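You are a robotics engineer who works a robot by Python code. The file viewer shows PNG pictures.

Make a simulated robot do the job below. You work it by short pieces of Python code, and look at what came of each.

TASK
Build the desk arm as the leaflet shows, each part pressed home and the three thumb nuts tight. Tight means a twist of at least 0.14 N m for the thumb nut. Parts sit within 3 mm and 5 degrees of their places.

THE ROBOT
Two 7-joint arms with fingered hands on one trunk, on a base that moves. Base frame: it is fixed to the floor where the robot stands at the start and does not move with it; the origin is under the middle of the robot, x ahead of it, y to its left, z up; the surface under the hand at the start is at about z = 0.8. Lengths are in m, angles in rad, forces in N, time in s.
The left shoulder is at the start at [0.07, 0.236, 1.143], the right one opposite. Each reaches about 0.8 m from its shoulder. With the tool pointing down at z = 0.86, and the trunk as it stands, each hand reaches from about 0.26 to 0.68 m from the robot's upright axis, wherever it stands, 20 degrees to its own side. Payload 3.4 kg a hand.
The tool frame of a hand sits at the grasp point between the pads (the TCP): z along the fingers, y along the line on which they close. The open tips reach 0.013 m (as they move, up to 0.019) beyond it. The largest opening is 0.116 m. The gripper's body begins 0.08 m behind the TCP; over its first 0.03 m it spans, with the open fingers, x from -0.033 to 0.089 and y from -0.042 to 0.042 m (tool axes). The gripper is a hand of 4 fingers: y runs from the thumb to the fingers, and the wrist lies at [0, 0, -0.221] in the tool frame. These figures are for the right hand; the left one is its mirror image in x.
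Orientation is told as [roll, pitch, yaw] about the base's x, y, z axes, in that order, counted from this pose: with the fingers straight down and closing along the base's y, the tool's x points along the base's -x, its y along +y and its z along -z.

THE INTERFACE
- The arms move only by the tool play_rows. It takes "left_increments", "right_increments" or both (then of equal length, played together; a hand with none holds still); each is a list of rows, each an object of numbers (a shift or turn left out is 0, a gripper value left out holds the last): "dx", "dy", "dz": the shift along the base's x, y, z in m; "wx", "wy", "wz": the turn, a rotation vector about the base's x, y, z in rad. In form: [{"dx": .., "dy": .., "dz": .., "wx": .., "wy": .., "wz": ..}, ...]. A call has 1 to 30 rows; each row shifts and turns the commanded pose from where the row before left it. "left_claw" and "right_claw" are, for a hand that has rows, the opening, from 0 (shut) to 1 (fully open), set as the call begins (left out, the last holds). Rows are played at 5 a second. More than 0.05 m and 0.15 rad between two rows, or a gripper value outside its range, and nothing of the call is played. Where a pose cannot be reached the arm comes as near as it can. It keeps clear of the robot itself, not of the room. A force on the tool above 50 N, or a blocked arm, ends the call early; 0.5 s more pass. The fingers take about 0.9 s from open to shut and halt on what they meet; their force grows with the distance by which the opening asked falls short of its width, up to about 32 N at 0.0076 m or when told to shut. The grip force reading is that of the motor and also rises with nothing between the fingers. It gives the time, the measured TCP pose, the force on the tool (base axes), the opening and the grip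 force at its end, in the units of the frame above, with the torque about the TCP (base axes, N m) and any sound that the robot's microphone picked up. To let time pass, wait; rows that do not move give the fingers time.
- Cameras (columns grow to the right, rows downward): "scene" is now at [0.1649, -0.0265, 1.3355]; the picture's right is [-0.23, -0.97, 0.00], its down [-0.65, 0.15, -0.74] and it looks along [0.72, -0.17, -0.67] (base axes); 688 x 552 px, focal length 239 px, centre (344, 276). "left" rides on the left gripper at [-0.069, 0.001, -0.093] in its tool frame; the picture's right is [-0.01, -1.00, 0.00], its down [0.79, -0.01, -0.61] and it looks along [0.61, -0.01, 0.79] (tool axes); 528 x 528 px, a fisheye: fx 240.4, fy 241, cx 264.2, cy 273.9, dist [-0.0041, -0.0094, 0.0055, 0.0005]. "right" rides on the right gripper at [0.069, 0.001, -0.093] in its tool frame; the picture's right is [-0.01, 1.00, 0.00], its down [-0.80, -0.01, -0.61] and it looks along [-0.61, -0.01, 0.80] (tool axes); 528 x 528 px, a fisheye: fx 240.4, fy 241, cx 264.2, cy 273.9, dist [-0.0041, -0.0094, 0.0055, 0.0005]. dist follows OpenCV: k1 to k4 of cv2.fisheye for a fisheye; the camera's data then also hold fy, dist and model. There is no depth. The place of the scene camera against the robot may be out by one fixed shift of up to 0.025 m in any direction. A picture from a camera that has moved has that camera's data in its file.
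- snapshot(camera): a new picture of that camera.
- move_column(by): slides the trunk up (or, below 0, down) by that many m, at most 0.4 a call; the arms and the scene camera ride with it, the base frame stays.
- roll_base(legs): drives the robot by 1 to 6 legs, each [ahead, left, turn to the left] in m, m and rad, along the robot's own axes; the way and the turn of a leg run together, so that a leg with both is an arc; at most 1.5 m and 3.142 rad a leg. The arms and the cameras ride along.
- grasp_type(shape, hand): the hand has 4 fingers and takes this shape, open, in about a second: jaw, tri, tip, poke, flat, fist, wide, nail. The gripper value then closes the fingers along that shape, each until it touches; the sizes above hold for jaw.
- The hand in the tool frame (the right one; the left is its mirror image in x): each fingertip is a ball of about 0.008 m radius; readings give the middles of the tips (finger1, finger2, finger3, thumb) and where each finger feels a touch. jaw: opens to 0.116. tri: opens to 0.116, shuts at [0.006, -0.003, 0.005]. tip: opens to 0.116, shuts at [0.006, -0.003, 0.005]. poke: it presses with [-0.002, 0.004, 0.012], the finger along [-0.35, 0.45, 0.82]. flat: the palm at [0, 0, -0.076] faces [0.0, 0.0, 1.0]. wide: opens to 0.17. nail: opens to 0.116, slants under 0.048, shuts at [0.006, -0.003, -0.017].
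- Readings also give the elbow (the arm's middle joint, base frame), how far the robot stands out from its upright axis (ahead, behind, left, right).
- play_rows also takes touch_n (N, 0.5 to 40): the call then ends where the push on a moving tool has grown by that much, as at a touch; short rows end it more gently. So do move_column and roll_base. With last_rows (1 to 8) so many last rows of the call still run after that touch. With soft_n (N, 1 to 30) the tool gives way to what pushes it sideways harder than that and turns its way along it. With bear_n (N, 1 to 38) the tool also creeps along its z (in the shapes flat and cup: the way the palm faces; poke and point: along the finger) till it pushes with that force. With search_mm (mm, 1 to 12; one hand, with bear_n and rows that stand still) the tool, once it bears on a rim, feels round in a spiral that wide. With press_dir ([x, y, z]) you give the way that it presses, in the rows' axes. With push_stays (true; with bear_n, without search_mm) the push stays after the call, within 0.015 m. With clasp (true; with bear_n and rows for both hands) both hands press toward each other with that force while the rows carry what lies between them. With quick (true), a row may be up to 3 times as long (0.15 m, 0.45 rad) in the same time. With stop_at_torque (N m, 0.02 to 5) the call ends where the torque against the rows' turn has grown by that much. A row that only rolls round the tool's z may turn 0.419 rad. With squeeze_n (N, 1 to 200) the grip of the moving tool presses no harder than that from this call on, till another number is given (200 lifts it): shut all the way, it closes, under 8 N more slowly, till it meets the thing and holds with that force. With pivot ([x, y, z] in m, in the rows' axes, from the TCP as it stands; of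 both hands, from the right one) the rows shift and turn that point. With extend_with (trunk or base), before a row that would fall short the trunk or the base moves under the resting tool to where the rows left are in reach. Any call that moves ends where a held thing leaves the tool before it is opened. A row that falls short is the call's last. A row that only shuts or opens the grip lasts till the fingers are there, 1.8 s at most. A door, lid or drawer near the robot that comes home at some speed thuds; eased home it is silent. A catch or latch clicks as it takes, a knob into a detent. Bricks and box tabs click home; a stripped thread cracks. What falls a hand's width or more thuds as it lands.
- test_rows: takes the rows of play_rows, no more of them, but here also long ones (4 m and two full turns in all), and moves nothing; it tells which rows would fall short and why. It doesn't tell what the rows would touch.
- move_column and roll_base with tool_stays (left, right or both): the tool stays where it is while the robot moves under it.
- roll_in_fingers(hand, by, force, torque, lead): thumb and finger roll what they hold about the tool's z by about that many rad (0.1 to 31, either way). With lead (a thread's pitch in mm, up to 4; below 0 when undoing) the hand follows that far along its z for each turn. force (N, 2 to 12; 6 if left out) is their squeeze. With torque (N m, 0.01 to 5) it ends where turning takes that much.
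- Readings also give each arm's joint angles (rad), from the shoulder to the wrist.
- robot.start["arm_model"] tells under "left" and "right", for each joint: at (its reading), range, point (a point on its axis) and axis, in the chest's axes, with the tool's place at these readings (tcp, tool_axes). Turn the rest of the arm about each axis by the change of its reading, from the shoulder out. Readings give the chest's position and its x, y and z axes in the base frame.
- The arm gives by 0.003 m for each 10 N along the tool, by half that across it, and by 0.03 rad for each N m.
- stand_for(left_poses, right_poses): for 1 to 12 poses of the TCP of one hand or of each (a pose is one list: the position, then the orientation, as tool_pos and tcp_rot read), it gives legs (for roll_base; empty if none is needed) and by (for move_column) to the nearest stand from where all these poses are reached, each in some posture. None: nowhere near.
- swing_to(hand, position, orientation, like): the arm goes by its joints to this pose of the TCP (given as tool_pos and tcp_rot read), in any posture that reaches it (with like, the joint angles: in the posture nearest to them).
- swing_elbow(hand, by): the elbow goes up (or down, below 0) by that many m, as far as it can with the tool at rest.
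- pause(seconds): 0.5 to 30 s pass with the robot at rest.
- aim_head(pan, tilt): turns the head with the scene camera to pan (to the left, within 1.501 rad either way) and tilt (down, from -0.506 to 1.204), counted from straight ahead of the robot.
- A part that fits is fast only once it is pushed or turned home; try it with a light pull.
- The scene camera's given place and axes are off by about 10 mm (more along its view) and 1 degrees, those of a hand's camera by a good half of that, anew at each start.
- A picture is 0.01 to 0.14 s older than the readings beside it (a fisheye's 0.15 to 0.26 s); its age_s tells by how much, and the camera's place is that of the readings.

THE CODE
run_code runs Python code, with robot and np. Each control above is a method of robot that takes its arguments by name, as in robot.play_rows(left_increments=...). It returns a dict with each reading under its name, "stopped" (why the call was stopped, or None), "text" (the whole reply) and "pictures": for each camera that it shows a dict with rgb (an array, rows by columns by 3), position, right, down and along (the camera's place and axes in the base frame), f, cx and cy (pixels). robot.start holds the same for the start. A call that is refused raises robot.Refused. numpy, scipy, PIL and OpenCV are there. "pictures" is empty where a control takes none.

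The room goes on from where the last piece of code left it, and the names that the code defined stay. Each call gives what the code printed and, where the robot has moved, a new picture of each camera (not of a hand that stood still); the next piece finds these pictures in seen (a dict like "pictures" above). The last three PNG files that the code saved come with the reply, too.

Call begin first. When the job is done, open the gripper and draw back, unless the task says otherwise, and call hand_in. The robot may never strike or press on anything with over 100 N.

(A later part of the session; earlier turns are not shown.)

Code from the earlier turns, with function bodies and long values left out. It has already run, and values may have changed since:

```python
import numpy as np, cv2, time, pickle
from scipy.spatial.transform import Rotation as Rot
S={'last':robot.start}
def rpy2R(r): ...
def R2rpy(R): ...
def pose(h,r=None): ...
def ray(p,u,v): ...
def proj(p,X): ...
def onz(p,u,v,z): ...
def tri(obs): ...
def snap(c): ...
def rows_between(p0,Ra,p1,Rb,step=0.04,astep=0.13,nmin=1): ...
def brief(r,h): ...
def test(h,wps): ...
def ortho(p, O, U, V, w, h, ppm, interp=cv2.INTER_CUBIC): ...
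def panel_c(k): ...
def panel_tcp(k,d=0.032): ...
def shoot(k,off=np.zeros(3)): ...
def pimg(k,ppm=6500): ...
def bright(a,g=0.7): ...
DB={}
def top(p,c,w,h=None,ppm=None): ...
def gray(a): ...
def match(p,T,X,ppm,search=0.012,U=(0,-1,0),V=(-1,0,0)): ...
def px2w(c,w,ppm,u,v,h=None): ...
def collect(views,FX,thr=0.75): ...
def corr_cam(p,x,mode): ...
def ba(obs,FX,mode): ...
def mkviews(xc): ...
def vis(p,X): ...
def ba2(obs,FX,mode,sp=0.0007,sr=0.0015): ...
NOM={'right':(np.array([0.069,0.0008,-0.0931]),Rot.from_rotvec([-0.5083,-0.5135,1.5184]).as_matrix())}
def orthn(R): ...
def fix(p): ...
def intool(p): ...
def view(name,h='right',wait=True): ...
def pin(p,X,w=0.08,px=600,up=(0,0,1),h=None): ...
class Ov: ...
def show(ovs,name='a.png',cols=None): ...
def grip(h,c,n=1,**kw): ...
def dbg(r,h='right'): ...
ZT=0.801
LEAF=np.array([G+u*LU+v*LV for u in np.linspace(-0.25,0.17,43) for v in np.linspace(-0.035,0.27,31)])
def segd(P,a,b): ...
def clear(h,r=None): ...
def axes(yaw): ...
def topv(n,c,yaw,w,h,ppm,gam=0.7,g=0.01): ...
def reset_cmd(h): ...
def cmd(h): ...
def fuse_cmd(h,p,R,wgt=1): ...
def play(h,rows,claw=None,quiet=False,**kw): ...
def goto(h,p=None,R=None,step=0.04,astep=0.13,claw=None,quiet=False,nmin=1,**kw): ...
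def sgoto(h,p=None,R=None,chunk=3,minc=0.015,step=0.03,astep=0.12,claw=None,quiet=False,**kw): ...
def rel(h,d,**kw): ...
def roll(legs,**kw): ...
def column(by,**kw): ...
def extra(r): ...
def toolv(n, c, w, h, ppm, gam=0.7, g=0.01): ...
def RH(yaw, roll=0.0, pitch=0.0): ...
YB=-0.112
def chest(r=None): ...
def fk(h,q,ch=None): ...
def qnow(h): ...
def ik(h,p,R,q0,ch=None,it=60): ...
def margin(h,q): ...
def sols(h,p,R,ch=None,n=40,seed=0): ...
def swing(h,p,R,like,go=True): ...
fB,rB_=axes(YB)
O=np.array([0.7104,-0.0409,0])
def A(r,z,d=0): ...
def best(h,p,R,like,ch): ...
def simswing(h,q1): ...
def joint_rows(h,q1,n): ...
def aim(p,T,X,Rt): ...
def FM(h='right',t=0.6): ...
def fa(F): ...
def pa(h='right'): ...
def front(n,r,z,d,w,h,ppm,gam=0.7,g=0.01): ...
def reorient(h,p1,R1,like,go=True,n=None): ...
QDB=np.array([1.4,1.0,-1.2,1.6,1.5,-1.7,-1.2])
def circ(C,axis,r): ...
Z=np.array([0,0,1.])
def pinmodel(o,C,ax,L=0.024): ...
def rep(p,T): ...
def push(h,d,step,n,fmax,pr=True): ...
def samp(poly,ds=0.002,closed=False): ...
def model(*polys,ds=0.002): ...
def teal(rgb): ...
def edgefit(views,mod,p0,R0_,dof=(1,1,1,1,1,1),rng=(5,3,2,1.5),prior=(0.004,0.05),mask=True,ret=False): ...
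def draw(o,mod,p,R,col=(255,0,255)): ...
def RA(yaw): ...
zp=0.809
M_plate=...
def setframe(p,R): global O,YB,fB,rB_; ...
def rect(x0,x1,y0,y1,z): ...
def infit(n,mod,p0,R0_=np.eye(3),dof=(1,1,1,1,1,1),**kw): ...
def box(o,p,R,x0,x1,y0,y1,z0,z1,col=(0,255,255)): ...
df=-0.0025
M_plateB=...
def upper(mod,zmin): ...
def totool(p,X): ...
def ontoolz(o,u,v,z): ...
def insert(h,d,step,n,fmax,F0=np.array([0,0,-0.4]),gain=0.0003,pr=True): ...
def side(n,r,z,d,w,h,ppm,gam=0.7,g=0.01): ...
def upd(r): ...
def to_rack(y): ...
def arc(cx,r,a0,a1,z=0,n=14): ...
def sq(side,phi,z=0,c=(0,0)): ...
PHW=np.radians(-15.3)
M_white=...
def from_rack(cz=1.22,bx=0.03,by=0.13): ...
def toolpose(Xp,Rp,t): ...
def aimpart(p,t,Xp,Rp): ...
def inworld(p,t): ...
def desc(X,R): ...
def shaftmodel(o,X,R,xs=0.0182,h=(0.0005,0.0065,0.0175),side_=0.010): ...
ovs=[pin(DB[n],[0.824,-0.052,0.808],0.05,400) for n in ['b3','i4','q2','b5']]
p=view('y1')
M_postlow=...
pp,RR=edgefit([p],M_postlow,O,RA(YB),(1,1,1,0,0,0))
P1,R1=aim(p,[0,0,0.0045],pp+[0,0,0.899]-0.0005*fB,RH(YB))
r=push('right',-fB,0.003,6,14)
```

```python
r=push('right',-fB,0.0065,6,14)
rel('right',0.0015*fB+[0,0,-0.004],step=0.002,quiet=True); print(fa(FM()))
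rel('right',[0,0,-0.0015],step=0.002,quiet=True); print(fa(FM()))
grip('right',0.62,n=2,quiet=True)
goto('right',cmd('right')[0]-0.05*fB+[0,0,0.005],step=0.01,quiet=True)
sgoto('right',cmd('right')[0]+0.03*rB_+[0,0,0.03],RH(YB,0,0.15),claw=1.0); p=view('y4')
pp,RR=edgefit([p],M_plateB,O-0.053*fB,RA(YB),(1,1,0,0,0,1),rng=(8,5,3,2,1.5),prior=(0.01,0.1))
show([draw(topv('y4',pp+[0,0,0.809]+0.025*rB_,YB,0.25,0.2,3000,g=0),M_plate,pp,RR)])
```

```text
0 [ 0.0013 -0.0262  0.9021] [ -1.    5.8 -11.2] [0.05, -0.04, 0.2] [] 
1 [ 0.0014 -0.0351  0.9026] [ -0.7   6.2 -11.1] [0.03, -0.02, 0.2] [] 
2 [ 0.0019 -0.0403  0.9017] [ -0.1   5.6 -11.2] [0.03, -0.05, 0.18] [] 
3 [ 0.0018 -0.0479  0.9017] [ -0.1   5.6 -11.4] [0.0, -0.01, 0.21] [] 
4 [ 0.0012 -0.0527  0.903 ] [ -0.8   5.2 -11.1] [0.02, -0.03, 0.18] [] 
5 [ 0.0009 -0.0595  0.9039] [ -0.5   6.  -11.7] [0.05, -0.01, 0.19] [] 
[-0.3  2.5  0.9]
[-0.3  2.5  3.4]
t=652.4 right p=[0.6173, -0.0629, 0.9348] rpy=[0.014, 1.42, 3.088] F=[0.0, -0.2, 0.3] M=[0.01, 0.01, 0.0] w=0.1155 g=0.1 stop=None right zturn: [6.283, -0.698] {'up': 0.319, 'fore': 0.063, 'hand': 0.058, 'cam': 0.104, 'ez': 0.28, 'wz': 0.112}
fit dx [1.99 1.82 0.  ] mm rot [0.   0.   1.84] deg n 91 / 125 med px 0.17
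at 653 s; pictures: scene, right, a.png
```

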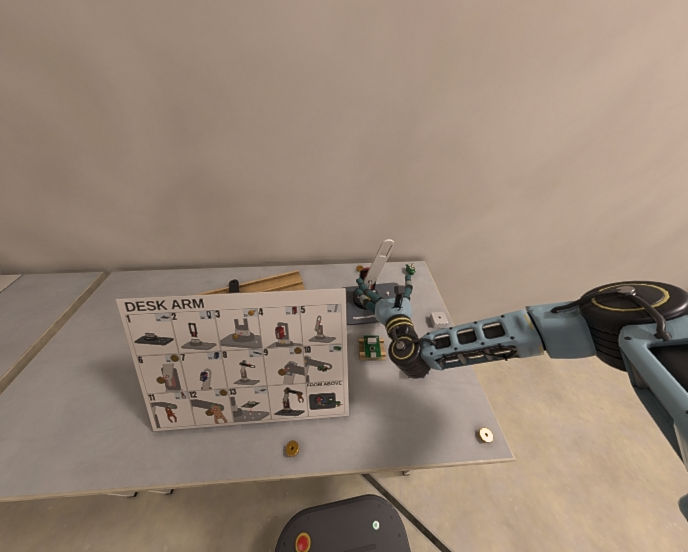

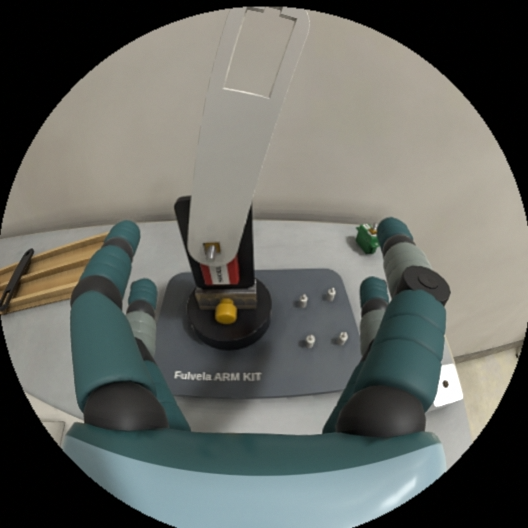

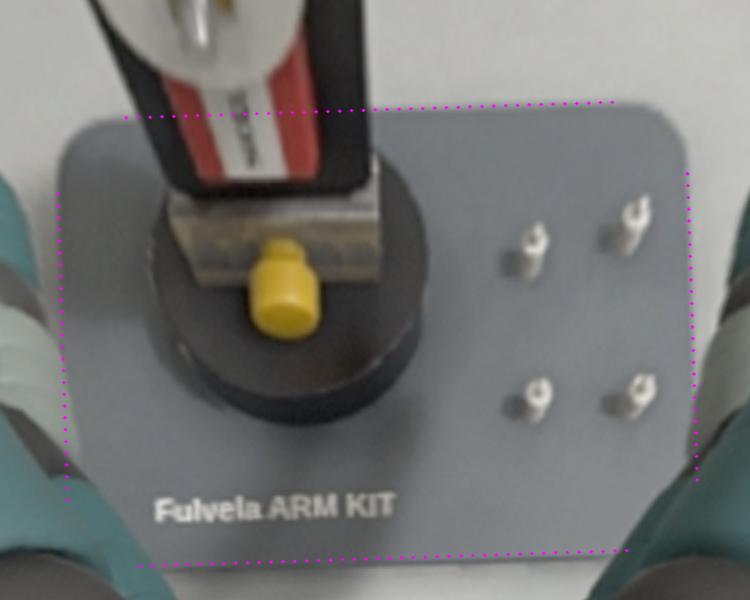

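```python
setframe(pp,RR)
Rlink=RH(YB)@Rot.from_euler('z',-PHW).as_matrix()
Xw,Rw=edgefit([DB['y4']],M_white,A(0.001,0.9185,-0.0215),Rlink,(1,1,1,0,1,1)); print(desc(Xw,Rw))
def mkasm(extra_pts=[]):
    return np.array([A(r,z,d) for z in np.arange(0.83,0.95,0.02) for r in (-0.025,0.025) for d in (-0.01,0.025)]+[Xw+Rw@[s,y,0] for s in np.arange(0,0.151,0.015) for y in (-0.017,0.017)]+list(extra_pts))
ASM=mkasm()
def clear(h,r=None):
    r=r or S['last'];p,R=pose(h,r);e=np.array(r[h+'_elbow']);w=p-0.221*R[:,2]
    sh=np.array(r['chest position'])+np.array(r['chest axes']).T@np.array([0.0664,0.236*(1 if h=='left' else -1),0])
    cam=p+R@NOM[h][0]
    return {k:round(float(v),3) for k,v in dict(up=segd(LEAF,sh,e)-0.07,fore=segd(LEAF,e,w)-0.05,hand=segd(LEAF,w,p-0.04*R[:,2])-0.05,cam=np.linalg.norm(LEAF-cam,axis=1).min()-0.025,wz=w[2]-ZT-0.055,
        aF=segd(ASM,e,w)-0.05,aH=segd(ASM,w,p-0.11*R[:,2])-0.045,aC=np.linalg.norm(ASM-cam,axis=1).min()-0.022).items()}
Rn=rpy2R([0,0,0.12]);Pn=np.array([0.822,-0.052,0.812])-Rn@[-0.019,0,0.0045]
for b in [(0.24,0.08,1.22),(0.24,0.06,1.16),(0.25,0.06,1.26)]:
    ch=(np.array(b),np.eye(3))
    for q in [x for x in sols('right',Pn,Rn,ch,25) if x[5]<0][:3]:
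        pts=fk('right',q,ch)[2]; print(b,np.round(q,2),'elbow',pts[3],'fore',round(segd(ASM,pts[3],pts[5]),3))
```

```text
frame [ 0.6792 -0.0376  0.    ] -0.0354
fit dx [-1.15 -0.53 -2.92] mm rot [0.   1.17 0.27] deg n 173 / 264 med px 0.15
r=0.2 d=-24.4 z=917.5 roll=15.57 pitch_up=1.17 yaw_left=0.00
(0.24, 0.08, 1.22) [ 0.76  0.02 -0.45  0.96  0.32 -1.66 -1.34] elbow [ 0.5136 -0.1498  1.0394] fore 0.015
(0.24, 0.08, 1.22) [ 0.7  -0.17 -0.09  0.96 -0.07 -1.68 -1.52] elbow [ 0.503  -0.1079  1.034 ] fore 0.008
(0.24, 0.06, 1.16) [ 0.81 -0.   -0.44  1.07  0.32 -1.82 -1.29] elbow [ 0.5221 -0.1626  0.9901] fore 0.029
(0.24, 0.06, 1.16) [ 0.76 -0.16 -0.19  1.07  0.02 -1.84 -1.44] elbow [ 0.5122 -0.1281  0.9841] fore 0.012
(0.25, 0.06, 1.26) [ 0.88  0.15 -0.96  0.86  0.76 -1.44 -1.14] elbow [ 0.5385 -0.1929  1.0989] fore 0.038
(0.25, 0.06, 1.26) [ 0.72 -0.04 -0.45  0.86  0.27 -1.54 -1.33] elbow [ 0.5171 -0.1537  1.0735] fore 0.014
at 653 s; pictures: none, as the robot has not moved
```

```python
for b in [(0.26,0.06,1.15),(0.26,0.06,1.22),(0.26,0.06,1.28)]:
    ch=(np.array(b),np.eye(3))
    for like in [[1.2,0.4,-1.4,1.0,1.2,-1.6,-1.0],[1.5,0.5,-1.7,1.0,1.5,-1.6,-1.0],[1.8,0.4,-2.2,1.0,2.0,-1.5,-1.0]]:
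        q,e=ik('right',Pn,Rn,like,ch);pts=fk('right',q,ch)[2]; print(b,np.round(q,2),round(e,4),'elbow',pts[3],'fore',round(segd(ASM,pts[3],pts[5]),3))
```

```text
(0.26, 0.06, 1.15) [ 1.19  0.39 -1.34  1.23  1.22 -1.53 -0.88] 0.0 elbow [ 0.5741 -0.2544  1.0601] fore 0.072
(0.26, 0.06, 1.15) [ 1.39  0.4  -1.67  1.23  1.47 -1.37 -0.85] 0.0 elbow [ 0.5848 -0.2572  1.1025] fore 0.077
(0.26, 0.06, 1.15) [ 1.69  0.3  -2.17  1.23  1.9  -1.1  -0.88] 0.0 elbow [ 0.5945 -0.2348  1.1679] fore 0.083
(0.26, 0.06, 1.22) [ 1.1   0.33 -1.39  1.08  1.17 -1.39 -0.94] 0.0 elbow [ 0.5683 -0.237   1.1044] fore 0.065
(0.26, 0.06, 1.22) [ 1.28  0.33 -1.71  1.08  1.43 -1.24 -0.9 ] 0.0 elbow [ 0.5821 -0.2378  1.14  ] fore 0.074
(0.26, 0.06, 1.22) [ 1.53  0.23 -2.19  1.08  1.87 -1.   -0.92] 0.0 elbow [ 0.5972 -0.2164  1.1938] fore 0.086
(0.26, 0.06, 1.28) [ 1.03  0.23 -1.42  0.86  1.14 -1.25 -1.03] 0.0 elbow [ 0.5628 -0.2094  1.1438] fore 0.061
(0.26, 0.06, 1.28) [ 1.17  0.22 -1.73  0.86  1.42 -1.14 -0.99] 0.0 elbow [ 0.5761 -0.2093  1.1698] fore 0.072
(0.26, 0.06, 1.28) [ 1.36  0.14 -2.2   0.86  1.87 -0.95 -1.  ] 0.0 elbow [ 0.5914 -0.1924  1.2084] fore 0.085
at 653 s; pictures: none, as the robot has not moved
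```

```python
sgoto('right',A(0.12,0.97,-0.08),RH(YB,0,0.15),quiet=True,claw=0.4)
sgoto('right',[0.63,-0.27,1.0],RH(YB,0,0.2),quiet=True)
reorient('right',[0.50,-0.25,0.98],rpy2R([0,0,0.12]),QDB)
roll([[0.12,-0.06,0],[0.105,0,0]])
upd(robot.grasp_type(shape='tip',hand='right')); grip('right',0.36,quiet=True)
sgoto('right',[0.755,-0.24,0.90],Rn); view('gs1')
sgoto('right',[0.785,-0.15,0.90],Rn); view('gs2'); print(qnow('right'),S['last']['right_elbow'])
```

```text
q1 [ 1.26  1.21 -1.25  1.67  1.47 -1.61 -1.25] err 0.0
leaf 0.211 asm 0.184 wrist z 1.047 every row is in reach
t=666.8 right p=[0.4977, -0.2493, 0.9806] rpy=[0.005, 0.002, 0.118] F=[-0.1, 0.4, -1.0] M=[0.01, -0.01, 0.0] w=0.0458 g=0.1 stop=None right zturn: [4.189, -1.745]
[ 1.426  1.243 -1.463  1.696  1.525 -1.546 -1.243]
base [0.2003, 0.0738, -0.001] stopped in leg 2: the robot was blocked (the scanner: something stands in the base's way); the commanded pose is now the measured one stops so far: 1
t=675.9 right p=[0.754, -0.2402, 0.9005] rpy=[0.001, 0.0, 0.119] F=[-0.4, -0.7, -0.3] M=[-0.02, -0.02, 0.01] w=0.0403 g=0.0 stop=None right zturn: [4.189, -1.745] | stops so far: 1 {'up': 0.283, 'fore': 0.324, 'hand': 0.34, 'cam': 0.339, 'wz': 0.265, 'aF': 0.138, 'aH': 0.135, 'aC': 0.148}
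t=678.9 right p=[0.7862, -0.1503, 0.899] rpy=[0.0, -0.004, 0.118] F=[0.5, 0.0, 0.2] M=[-0.01, -0.01, 0.0] w=0.0403 g=0.0 stop=None right zturn: [4.189, -1.745] | stops so far: 1 {'up': 0.257, 'fore': 0.269, 'hand': 0.302, 'cam': 0.289, 'wz': 0.264, 'aF': 0.085, 'aH': 0.099, 'aC': 0.081}
[ 1.342  0.541 -1.515  1.086  1.424 -1.417 -1.143] [0.5106, -0.2822, 1.1707]
at 679 s; pictures: scene, right, left
```

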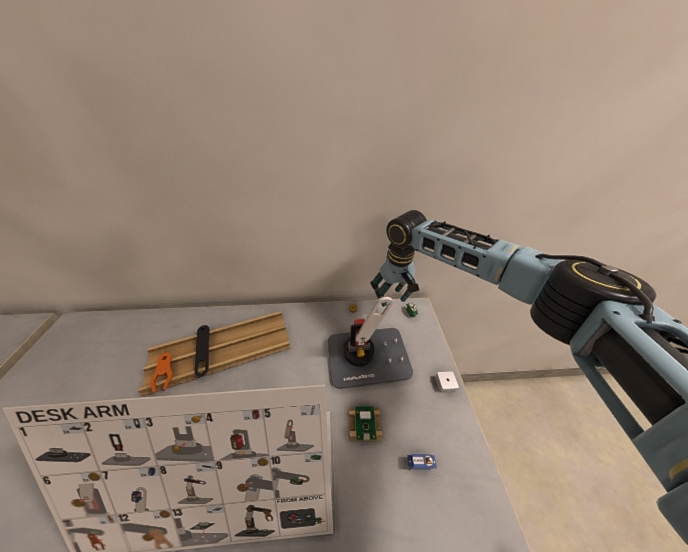

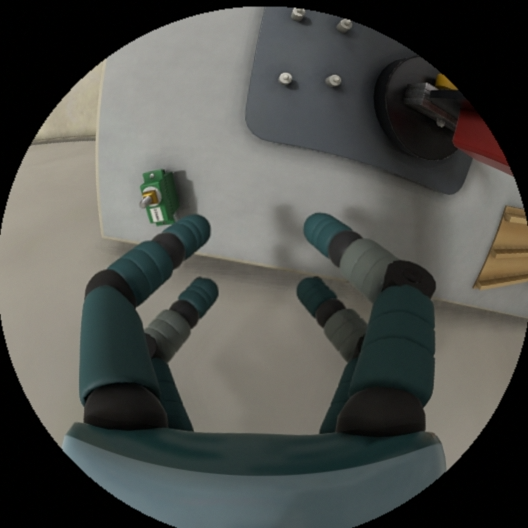

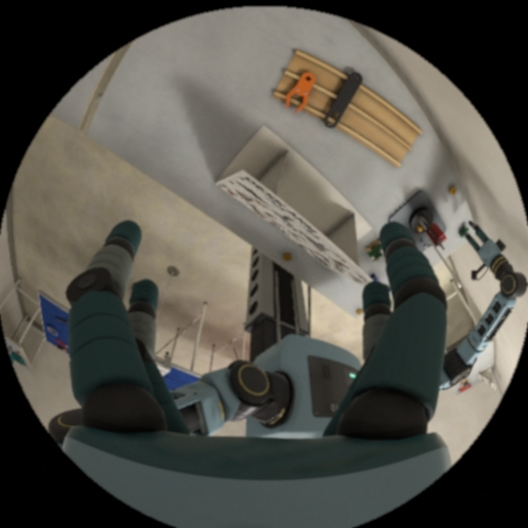

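```python
for cz in [1.12,1.17,1.22]:
    ch=(np.array([*chest()[0][:2],cz]),chest()[1])
    for like in [qnow('right'),[1.5,0.5,-1.7,1.0,1.5,-1.6,-1.0],[1.8,0.4,-2.2,1.0,2.0,-1.5,-1.0]]:
        q,e=ik('right',Pn,Rn,like,ch);pts=fk('right',q,ch)[2]; print(cz,np.round(q,2),round(e,4),'elbow',pts[3],'fore',round(segd(ASM,pts[3],pts[5]),3))
sc=view('sc','scene')
o=pin(sc,[0.7,-0.17,1.1],0.5,800);show([o])
```

```text
1.12 [ 1.39  0.23 -1.51  0.82  1.43 -1.47 -1.1 ] 0.0 elbow [ 0.5368 -0.1985  1.0735] fore 0.039
1.12 [ 1.44  0.23 -1.62  0.82  1.53 -1.42 -1.1 ] 0.0 elbow [ 0.5383 -0.1986  1.0833] fore 0.039
1.12 [ 1.63  0.17 -2.1   0.82  1.99 -1.25 -1.13] 0.0 elbow [ 0.5421 -0.1869  1.1232] fore 0.042
1.17 [ 1.31  0.17 -1.53  0.7   1.41 -1.37 -1.15] 0.0001 elbow [ 0.5337 -0.1823  1.1016] fore 0.033
1.17 [ 1.35  0.17 -1.64  0.7   1.52 -1.34 -1.15] 0.0 elbow [ 0.5356 -0.182   1.1094] fore 0.035
1.17 [ 1.52  0.12 -2.11  0.7   1.97 -1.19 -1.18] 0.0 elbow [ 0.5414 -0.172   1.1409] fore 0.044
1.22 [ 1.23  0.03 -1.54  0.44  1.41 -1.28 -1.27] 0.0 elbow [ 0.5274 -0.1457  1.1307] fore 0.031
1.22 [ 1.26  0.03 -1.65  0.44  1.52 -1.25 -1.27] 0.0 elbow [ 0.5286 -0.1456  1.1343] fore 0.033
1.22 [ 1.36  0.   -2.1   0.44  1.98 -1.16 -1.29] 0.0 elbow [ 0.5326 -0.1409  1.1489] fore 0.04
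at 680 s; pictures: scene, a.png
```

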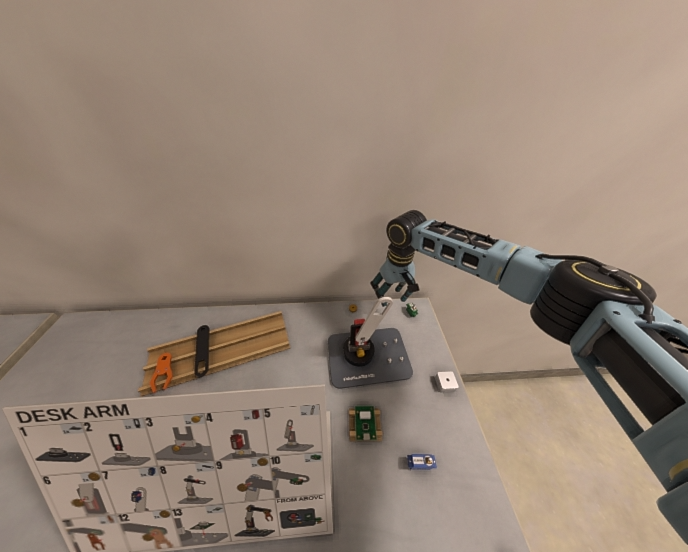

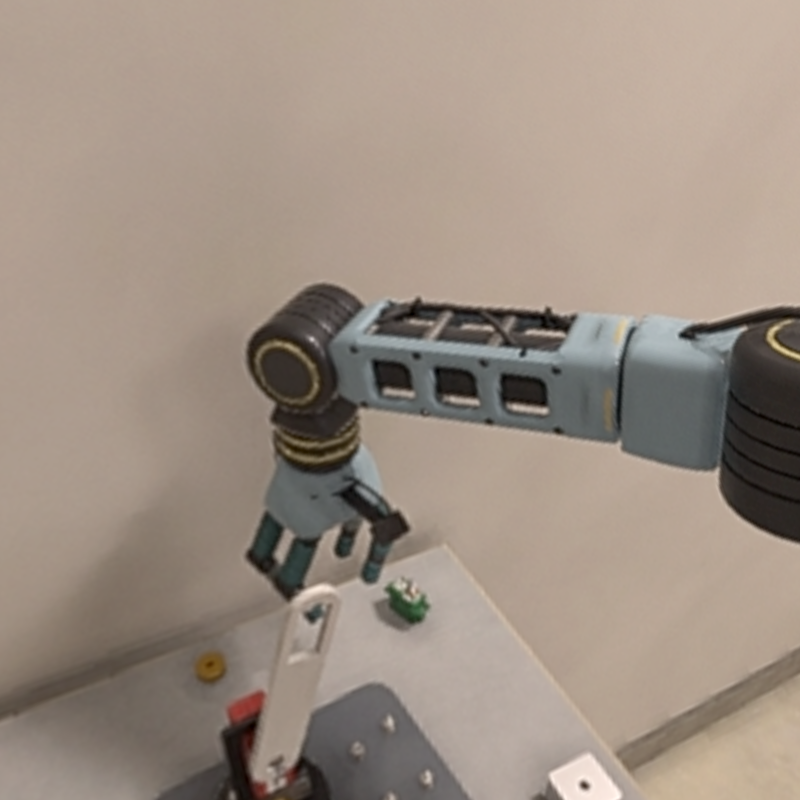

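```python
for b,hd in [((0.2,0.13,1.2),0.5),((0.22,0.14,1.2),0.7),((0.22,0.14,1.3),0.7),((0.26,0.14,1.2),0.3),((0.25,0.16,1.25),0.6),((0.24,0.45,1.25),0.4),((0.24,0.55,1.25),0.7)]:
    ch=(np.array(b),Rot.from_euler('z',hd).as_matrix())
    for like in [[1.2,0.7,-1.5,1.4,1.4,-1.4,-1.0],[1.7,0.7,-2.0,1.4,1.8,-1.2,-1.0]]:
        q,e=ik('right',Pn,Rn,like,ch);pts=fk('right',q,ch)[2]; print(b,hd,np.round(q,2),round(e,4),'elbow',pts[3],'fore',round(segd(ASM,pts[3],pts[5]),3),'leaf',round(min(segd(LEAF,pts[1],pts[3]),segd(LEAF,pts[3],pts[5])),3))
```

```text
(0.2, 0.13, 1.2) 0.5 [ 1.08  1.28 -1.48  1.5   1.45 -1.19 -0.95] 0.0 elbow [ 0.5764 -0.2224  1.1533] fore 0.071 leaf 0.204
(0.2, 0.13, 1.2) 0.5 [ 1.66  1.23 -2.21  1.5   1.65 -1.02 -0.95] 0.0 elbow [ 0.5919 -0.2095  1.1936] fore 0.083 leaf 0.205
(0.22, 0.14, 1.2) 0.7 [ 0.99  1.69 -1.56  1.74  1.54 -1.   -0.93] 0.0 elbow [ 0.5983 -0.2094  1.2021] fore 0.087 leaf 0.162
(0.22, 0.14, 1.2) 0.7 [ 1.84  1.73 -2.31  1.74  1.44 -1.11 -0.94] 0.0001 elbow [ 0.5855 -0.218   1.1753] fore 0.078 leaf 0.161
(0.22, 0.14, 1.3) 0.7 [ 0.82  1.45 -1.63  1.48  1.55 -0.76 -0.95] 0.0 elbow [ 0.6291 -0.1745  1.2575] fore 0.108 leaf 0.242
(0.22, 0.14, 1.3) 0.7 [ 1.5   1.4  -2.41  1.48  1.67 -0.67 -0.96] 0.0001 elbow [ 0.643  -0.1604  1.2747] fore 0.115 leaf 0.244
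(0.26, 0.14, 1.2) 0.3 [ 1.12  1.11 -1.5   1.61  1.35 -1.25 -0.86] 0.0 elbow [ 0.5899 -0.2477  1.1384] fore 0.079 leaf 0.207
(0.26, 0.14, 1.2) 0.3 [ 1.65  1.04 -2.19  1.61  1.59 -1.02 -0.83] 0.0 elbow [ 0.6125 -0.2317  1.1966] fore 0.094 leaf 0.209
(0.25, 0.16, 1.25) 0.6 [ 0.92  1.53 -1.59  1.69  1.45 -0.91 -0.89] 0.0 elbow [ 0.6169 -0.2048  1.2266] fore 0.099 leaf 0.198
(0.25, 0.16, 1.25) 0.6 [ 1.66  1.52 -2.36  1.69  1.48 -0.88 -0.89] 0.0 elbow [ 0.6212 -0.2017  1.2332] fore 0.102 leaf 0.198
(0.24, 0.45, 1.25) 0.4 [ 0.91  1.33 -1.62  0.75  2.02 -1.   -1.99] 0.0 elbow [0.5609 0.0487 1.1919] fore 0.079 leaf 0.135
(0.24, 0.45, 1.25) 0.4 [ 1.38  1.27 -2.41  0.75  2.41 -0.9  -2.09] 0.0 elbow [0.5793 0.0602 1.2106] fore 0.091 leaf 0.153
(0.24, 0.55, 1.25) 0.7 [-0.08  1.27 -1.86  0.04  2.86 -1.22 -2.76] 0.1936 elbow [0.5935 0.2083 1.1439] fore 0.13 leaf 0.104
(0.24, 0.55, 1.25) 0.7 [ 2.36  1.97 -2.45  0.35  1.83 -1.2  -2.43] 0.1392 elbow [0.5741 0.1837 1.1719] fore 0.098 leaf 0.119
at 680 s; pictures: none, as the robot has not moved
```

```python
sgoto('right',[0.70,-0.24,0.95],Rn,quiet=True)
column(0.08,tool_stays='right')
roll([[-0.01,0.085,0],[0,0,0.65]],tool_stays='right')
print(pose('right')[0],qnow('right'),clear('right'),clear('left'))
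```

```text
chest [0.2018, 0.0716, 1.307] None stops so far: 1
base [0.1891, 0.1561, 0.644] None stops so far: 1
[ 0.7009 -0.2396  0.9496] [ 1.098  2.098 -1.803  1.709  1.759 -0.909 -1.531] {'up': 0.197, 'fore': 0.311, 'hand': 0.308, 'cam': 0.308, 'wz': 0.315, 'aF': 0.142, 'aH': 0.11, 'aC': 0.134} {'up': 0.421, 'fore': 0.587, 'hand': 0.454, 'cam': 0.535, 'wz': 0.738, 'aF': 0.943, 'aH': 0.919, 'aC': 0.978}
at 692 s; pictures: scene, right, left
```

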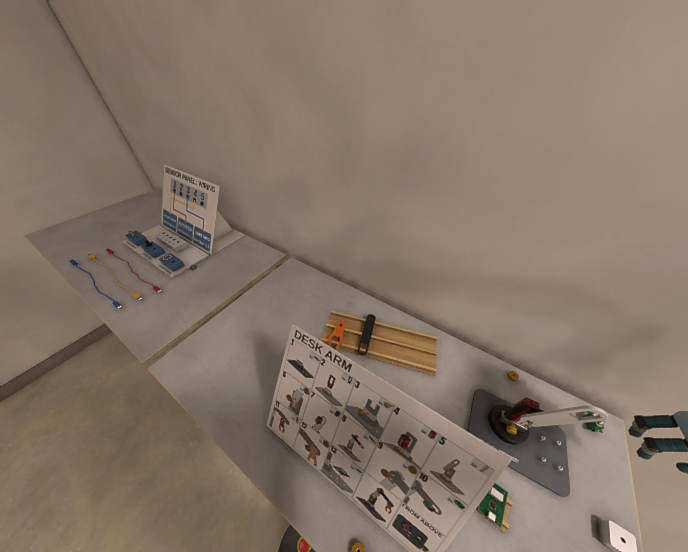

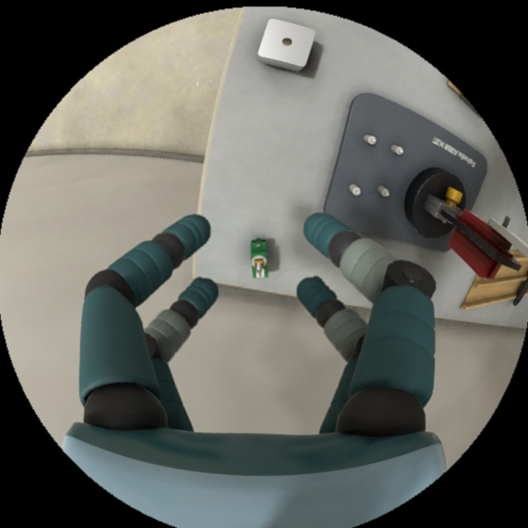

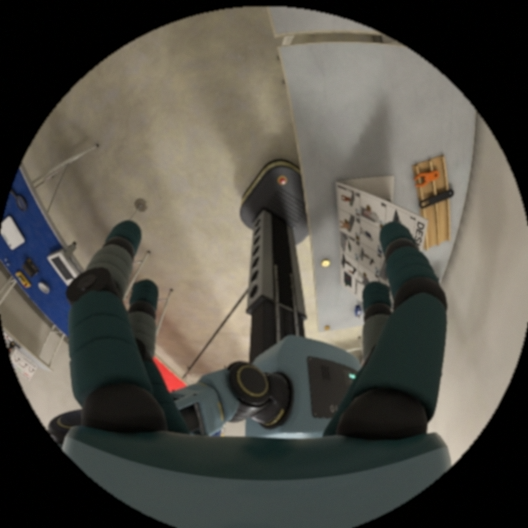

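```python
upd(robot.aim_head(pan=-0.85,tilt=0.8))
Rn=rpy2R([0,0,0.3]);Tfar=np.array([-0.019,0,0.0045])
sgoto('right',[0.775,-0.17,0.88],Rn,quiet=True,minc=0.005)
sgoto('right',[0.795,-0.10,0.865],Rn,minc=0.005,step=0.015); view('nn1')
sgoto('right',[0.800,-0.060,0.85],Rn,minc=0.002,step=0.01,touch_n=3); p=view('nn2')
ovs=[pin(DB[n],[0.823,-0.052,0.808],0.05,450) for n in ['b3','nn1','nn2','gs1']]
show(ovs)
```

```text
t=698.0 right p=[0.7956, -0.1001, 0.8663] rpy=[0.0, 0.0, 0.3] F=[0.8, -0.4, 0.1] M=[0.0, -0.03, -0.02] w=0.0403 g=0.1 stop=None right zturn: [4.363, -1.571] | stops so far: 1 {'up': 0.19, 'fore': 0.247, 'hand': 0.284, 'cam': 0.284, 'wz': 0.231, 'aF': 0.074, 'aH': 0.065, 'aC': 0.047}
t=701.2 right p=[0.7992, -0.0605, 0.8478] rpy=[-0.001, -0.002, 0.302] F=[0.6, -0.2, -0.2] M=[-0.02, -0.02, -0.02] w=0.0403 g=0.0 stop=None right zturn: [4.189, -1.745] | stops so far: 1 {'up': 0.184, 'fore': 0.229, 'hand': 0.27, 'cam': 0.274, 'wz': 0.213, 'aF': 0.062, 'aH': 0.055, 'aC': 0.014}
at 702 s; pictures: scene, right, a.png
```

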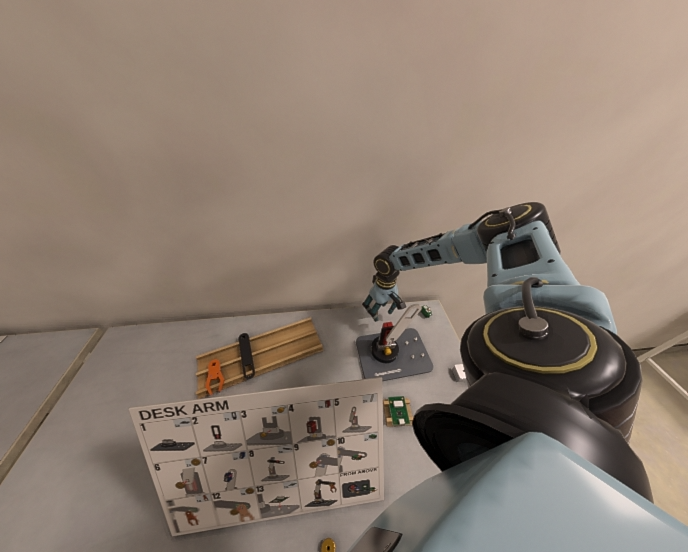

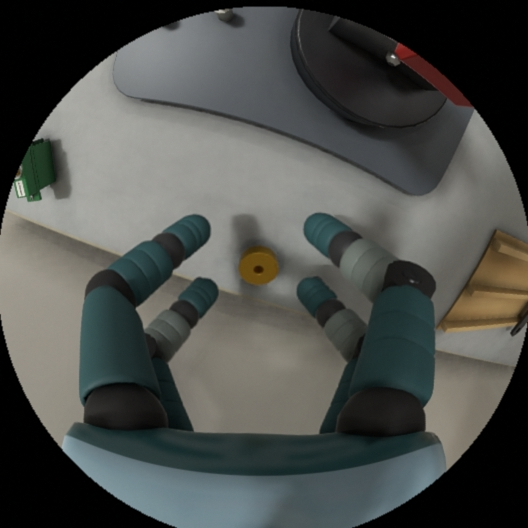

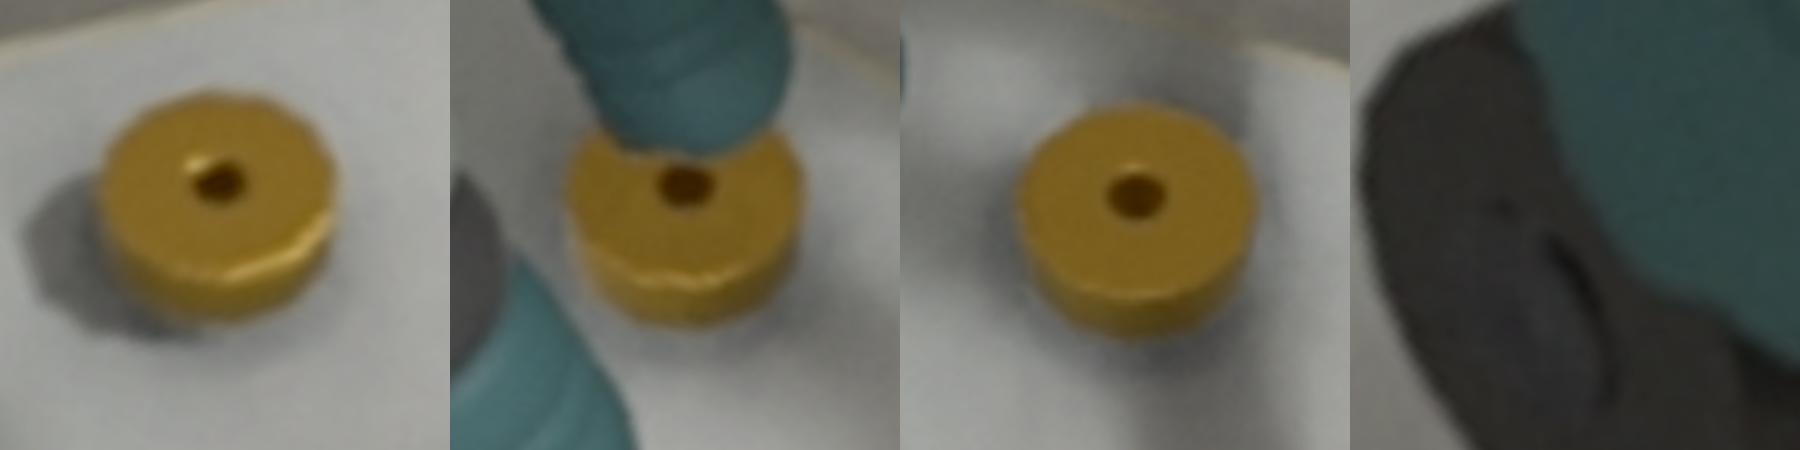

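```python
oi=pin(DB['i4'],[0.824,-0.052,0.808],0.05,400)
print(tri([ovs[0].uv(219,181),ovs[1].uv(686-450,184),ovs[2].uv(1136-900,195),oi.uv(200,158)]))
def nutmodel(o,C,ax,hd=0.008,hh=0.005):
    ax=np.asarray(ax,float)
    o.line(circ(C,ax,0.013));o.line(circ(C,ax,0.003));o.line(circ(C+hd*ax,ax,0.013),(0,255,255));o.line(circ(C+(hd+hh)*ax,ax,0.007),(0,0,255));return o
Xn=ovs[2].on(236,195,[0,0,0.8145],Z);print(Xn)
o2=[nutmodel(pin(DB[n],[0.823,-0.052,0.808],0.04,450),Xn,-Z) for n in ['nn2','i4']]
o2+=[pin(DB[n],c_,0.04,450) for n,c_ in [('rB',[0.3146,0.1976,0.808])] if n in DB]
o2+=[pin(DB['r3'],[0.2544,-0.2043,0.808],0.06,450),pin(DB['r6'],[0.2544,-0.2043,0.808],0.06,450)]
show(o2)
```

```text
(array([ 0.8246, -0.0524,  0.8134]), [0.0004, 0.0003, 0.0011, 0.0005])
[ 0.8227 -0.0533  0.8145]
at 702 s; pictures: a.png
```

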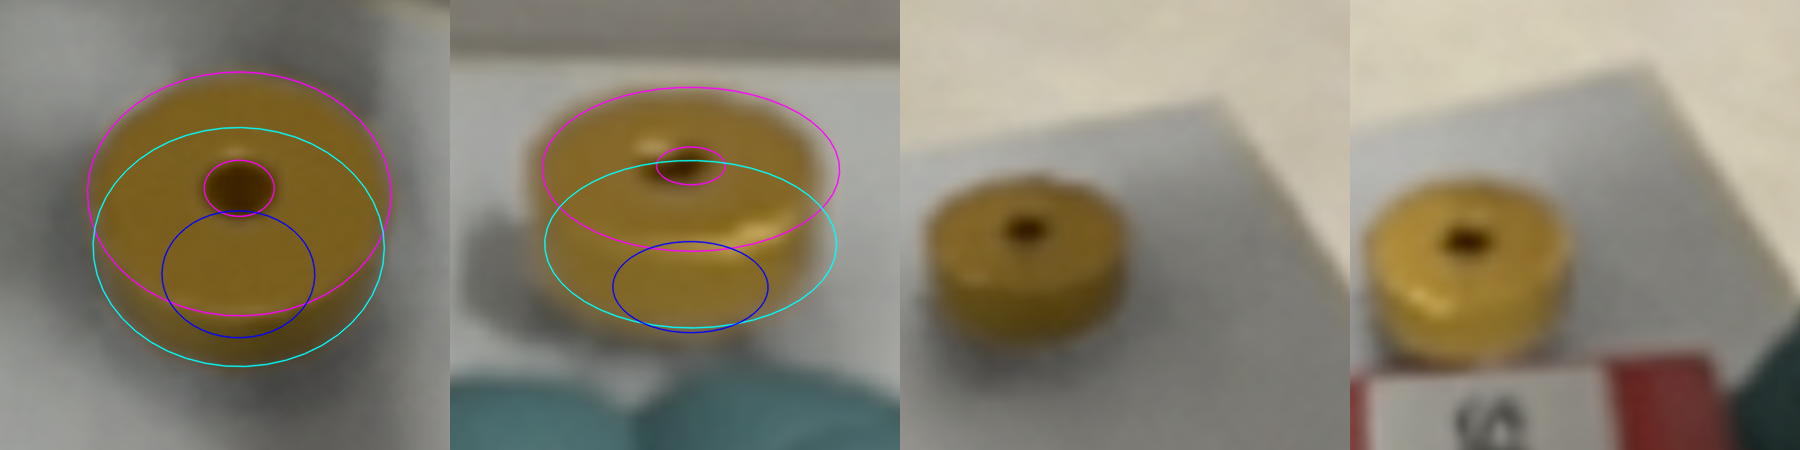

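```python
P1,R1=aim(DB['nn2'],Tfar,[0.8232,-0.0532,0.8117],Rn)
goto('right',P1+[0,0,0.01],R1,step=0.008,touch_n=3,quiet=True)
r=goto('right',P1,R1,step=0.002,touch_n=2.5); p=view('nn3'); print(p['fp'],clear('right'))
o=nutmodel(pin(intool(p),Tfar,0.07,500,up=(1,0,0)),Tfar-[0,0,0.0023],Z)
show([o])
```

```text
t=704.9 right p=[0.806, -0.0576, 0.8172] rpy=[0.0, -0.001, 0.302] F=[-0.2, 0.3, -0.4] M=[0.04, 0.03, -0.02] w=0.0403 g=0.1 stop=None right zturn: [4.189, -1.571] | stops so far: 1
[ 0.806  -0.058   0.8173] {'up': 0.175, 'fore': 0.219, 'hand': 0.277, 'cam': 0.292, 'wz': 0.182, 'aF': 0.05, 'aH': 0.058, 'aC': 0.017}
at 705 s; pictures: scene, right, a.png
```

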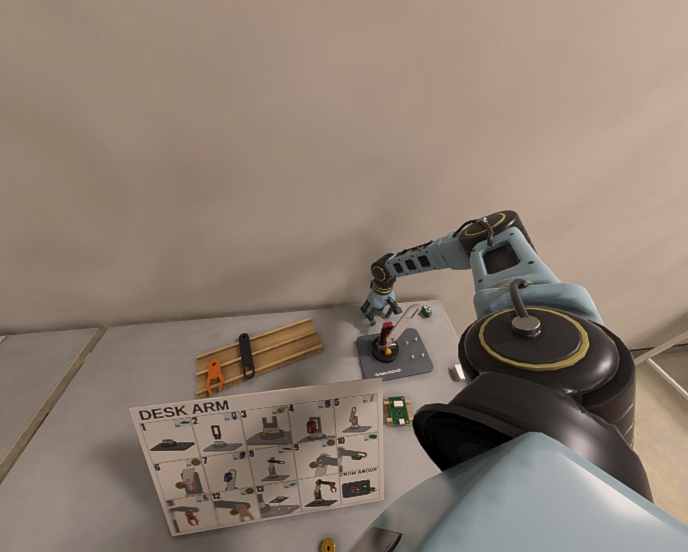

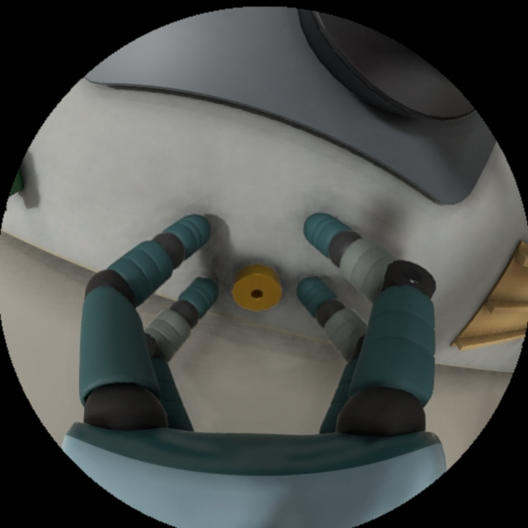

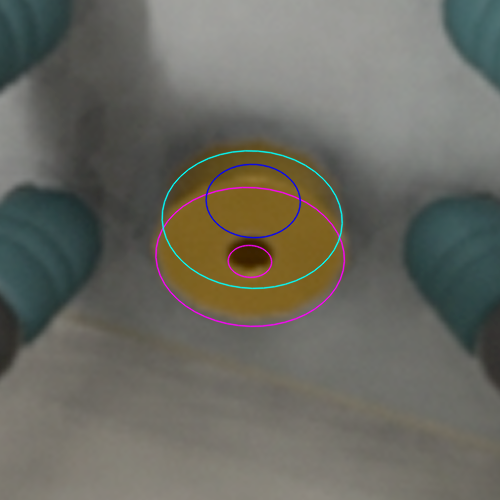

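```python
rel('right',[-0.0003,0,-0.001],quiet=True)
r=grip('right',0.0,n=3,squeeze_n=12); print(r['right_fingertips']); zpick=pose('right')[0][2]; zc=cmd('right')[0][2]
rel('right',[0,0,0.016],step=0.008,quiet=True); p=view('nn4')
sgoto('right',[0.795,-0.10,0.87],Rn,minc=0.005,step=0.015,quiet=True)
sgoto('right',[0.75,-0.17,0.89],Rn,minc=0.005,quiet=True)
Rn0=rpy2R([0,0,0.0])
sgoto('right',[0.665,-0.222,0.87],Rn0,minc=0.005)
goto('right',[0.665,-0.222,zc+0.008],Rn0,step=0.015,quiet=True)
r=goto('right',[0.665,-0.222,zc-0.0015],Rn0,step=0.001,touch_n=2); print(zpick,FM()); view('nn5')
show([nutmodel(pin(intool(DB[n]),Tfar,0.07,500,up=(1,0,0)),Tfar-[0,0,0.0023],Z) for n in ['nn4','nn5']])
```

```text
t=711.6 right p=[0.8071, -0.0573, 0.815] rpy=[0.001, -0.003, 0.301] F=[-0.1, 0.4, 0.1] M=[-0.01, 0.0, -0.01] w=0.0062 g=11.7 stop=None left_mean force: [-0.02, -0.03, 0.07] | right_mean force: [0.0, 0.09, -0.17] | right_touch: [-, [-0.0183, 0.0113, 0.0038], [-0.0178, -0.0136, 0.0035], -] | right zturn: [4.189, -1.571] | stops so far: 1
[[0.019, 0.0067, 0.0038], [-0.019, 0.0159, 0.004], [-0.0197, -0.0185, 0.0039], [0.0181, -0.0046, 0.003]]
t=721.6 right p=[0.666, -0.2212, 0.8704] rpy=[0.001, -0.003, -0.006] F=[0.2, 0.3, 0.3] M=[0.05, 0.0, 0.0] w=0.0062 g=11.8 stop=None right_touch: [-, [-0.0194, 0.0109, 0.0042], [-0.0179, -0.0143, 0.0036], -] | right zturn: [4.363, -1.745] | stops so far: 1 {'up': 0.194, 'fore': 0.269, 'hand': 0.273, 'cam': 0.285, 'wz': 0.235, 'aF': 0.083, 'aH': 0.084, 'aC': 0.135}
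t=726.2 right p=[0.6661, -0.2218, 0.815] rpy=[0.0, -0.002, -0.004] F=[-0.7, 1.2, -0.4] M=[0.0, 0.01, -0.01] w=0.0062 g=11.6 stop=None right_touch: [-, [-0.0188, 0.0113, 0.0044], [-0.0172, -0.0146, 0.0039], -] | right zturn: [4.363, -1.571] | stops so far: 1
0.815 [ 0.21 -0.15  0.58]
at 729 s; pictures: scene, right, a.png
```

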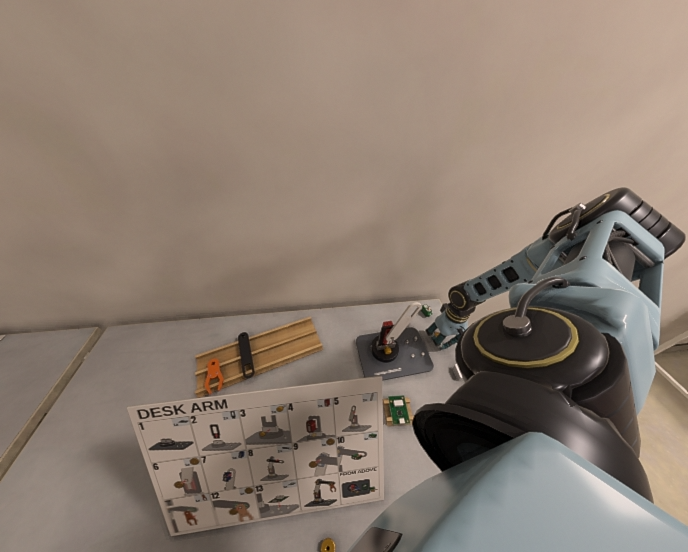

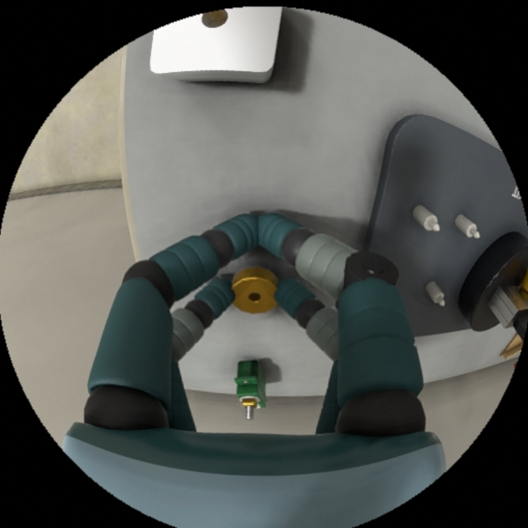

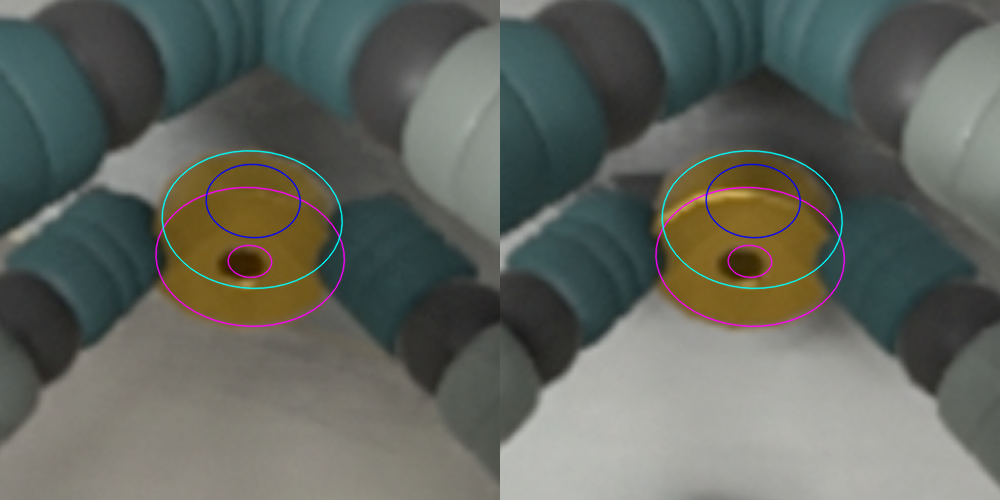

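```python
Tnear=np.array([0.019,0,0.0045])
M_nut=model(circ([0,0,0],[0,0,1],0.0128)[::2].tolist()+[circ([0,0,0],[0,0,1],0.0128)[0].tolist()],ds=0.002)
def holecentre(p,X0,N,rad=0.006):
    """centroid of the dark bore near X0 on the plane through X0 with normal N"""
    N=np.asarray(N,float);U=np.cross(N,[0.3,0.5,0.8]);U/=np.linalg.norm(U);V=np.cross(N,U)
    for it in range(2):
        o=Ov(p,X0,U,V,2*rad,2*rad,10000);g=o.raw.astype(float)[...,:2].mean(2)
        yy,xx=np.mgrid[:o.H,:o.W];rr=np.hypot(xx-o.W/2,yy-o.H/2)<rad*10000
        bg=np.percentile(g[rr],70);w=np.maximum(0.5*(bg+g[rr].min())+0.15*(bg-g[rr].min())-g,0)*rr;w=np.minimum(w,0.25*(bg-g[rr].min()))
        X0=o.w((w*xx).sum()/w.sum(),(w*yy).sum()/w.sum())
    return X0
grip('right',0.36,n=2,quiet=True)
rel('right',[0,0,0.025],step=0.008,quiet=True)
rel('right',[0.038,0,0],step=0.02,quiet=True); p=view('nn6')
Xn=holecentre(p,np.array([0.685,-0.2225,0.814]),Z);print(Xn)
P1,R1=aim(p,Tnear,Xn-[0,0,0.0028],Rn0)
goto('right',P1+[0,0,0.008],R1,step=0.008,quiet=True,touch_n=3)
goto('right',P1,R1,step=0.002,touch_n=2.5); p=view('nn7'); Xn=holecentre(p,Xn,Z); print(totool(p,Xn),p['fp'])
show([nutmodel(pin(intool(p),Tnear,0.07,500,up=(1,0,0)),totool(p,Xn),Z)])
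```

```text
[ 0.6841 -0.2223  0.814 ]
t=737.7 right p=[0.7035, -0.2222, 0.8166] rpy=[-0.006, 0.004, 0.006] F=[0.9, -0.2, 0.1] M=[-0.02, 0.0, 0.02] w=0.0415 g=0.0 stop=None right zturn: [4.363, -1.571] | stops so far: 1
[0.0179 0.0003 0.0024] [ 0.7028 -0.224   0.8164]
at 738 s; pictures: scene, right, a.png
```

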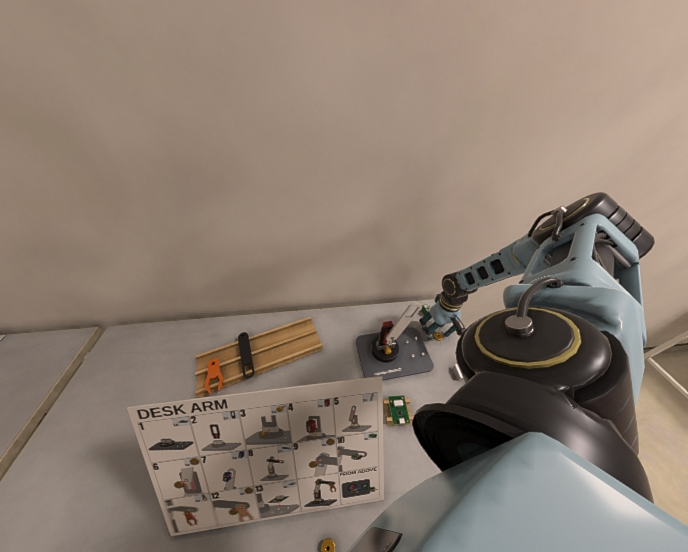

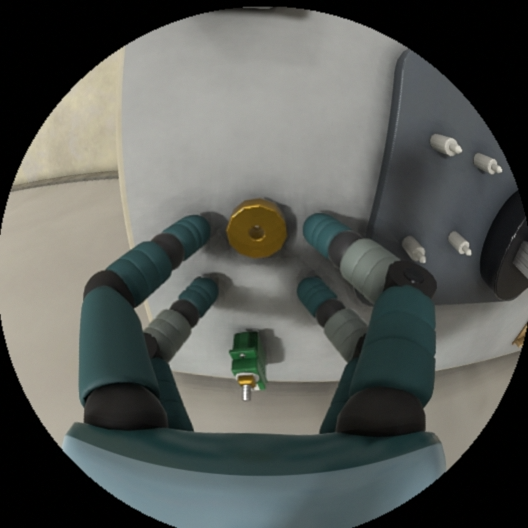

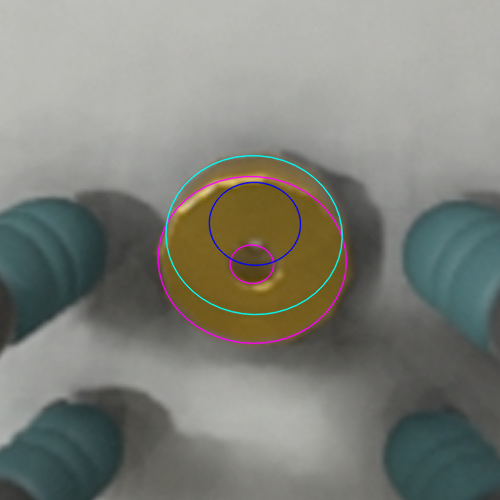

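```python
rel('right',[0.0008,0.0003,-0.0005],quiet=True)
r=grip('right',0.0,n=3,squeeze_n=14); print(r['right_fingertips']); view('nn8')
r=upd(robot.roll_in_fingers(hand='right',by=1.0,force=6)); reset_cmd('right'); print(brief(r,'right'),extra(r),r['right_fingertips'])
view('nn9')
show([pin(intool(DB[n]),Tnear,0.07,500,up=(1,0,0)) for n in ['nn8','nn9']])
```

```text
t=740.8 right p=[0.7033, -0.223, 0.815] rpy=[0.001, 0.0, 0.005] F=[-1.0, -1.1, 0.2] M=[0.02, 0.01, -0.03] w=0.0131 g=14.4 stop=None left_mean force: [-0.11, 0.04, 0.1] | right_mean force: [-0.04, 0.01, 0.11] | right_touch: [[0.0176, 0.0128, 0.0037], -, -, [0.0194, -0.0116, 0.0042]] | right zturn: [4.363, -1.571] | stops so far: 1
[[0.0186, 0.0185, 0.0043], [-0.0197, 0.0047, 0.0046], [-0.0192, -0.0044, 0.0038], [0.0176, -0.0179, 0.0042]]
t=748.2 right p=[0.7033, -0.2228, 0.8151] rpy=[-0.002, 0.004, -0.995] F=[-0.2, 0.2, 0.3] M=[-0.02, 0.0, -0.01] w=0.0225 g=0.2 stop=None left_mean force: [-0.05, 0.04, 0.03] | right_mean force: [0.0, 0.09, -0.13] | right_touch: [[0.0193, 0.0136, 0.0051], -, -, [0.0178, -0.0126, 0.0036]] | stops so far: 1 | fingers rolled: 0.995 | strokes: 1 [[0.0197, 0.0199, 0.0041], [-0.019, 0.0178, 0.0043], [-0.0189, -0.0197, 0.005], [0.0179, -0.0188, 0.0034]]
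at 749 s; pictures: scene, right, a.png
```

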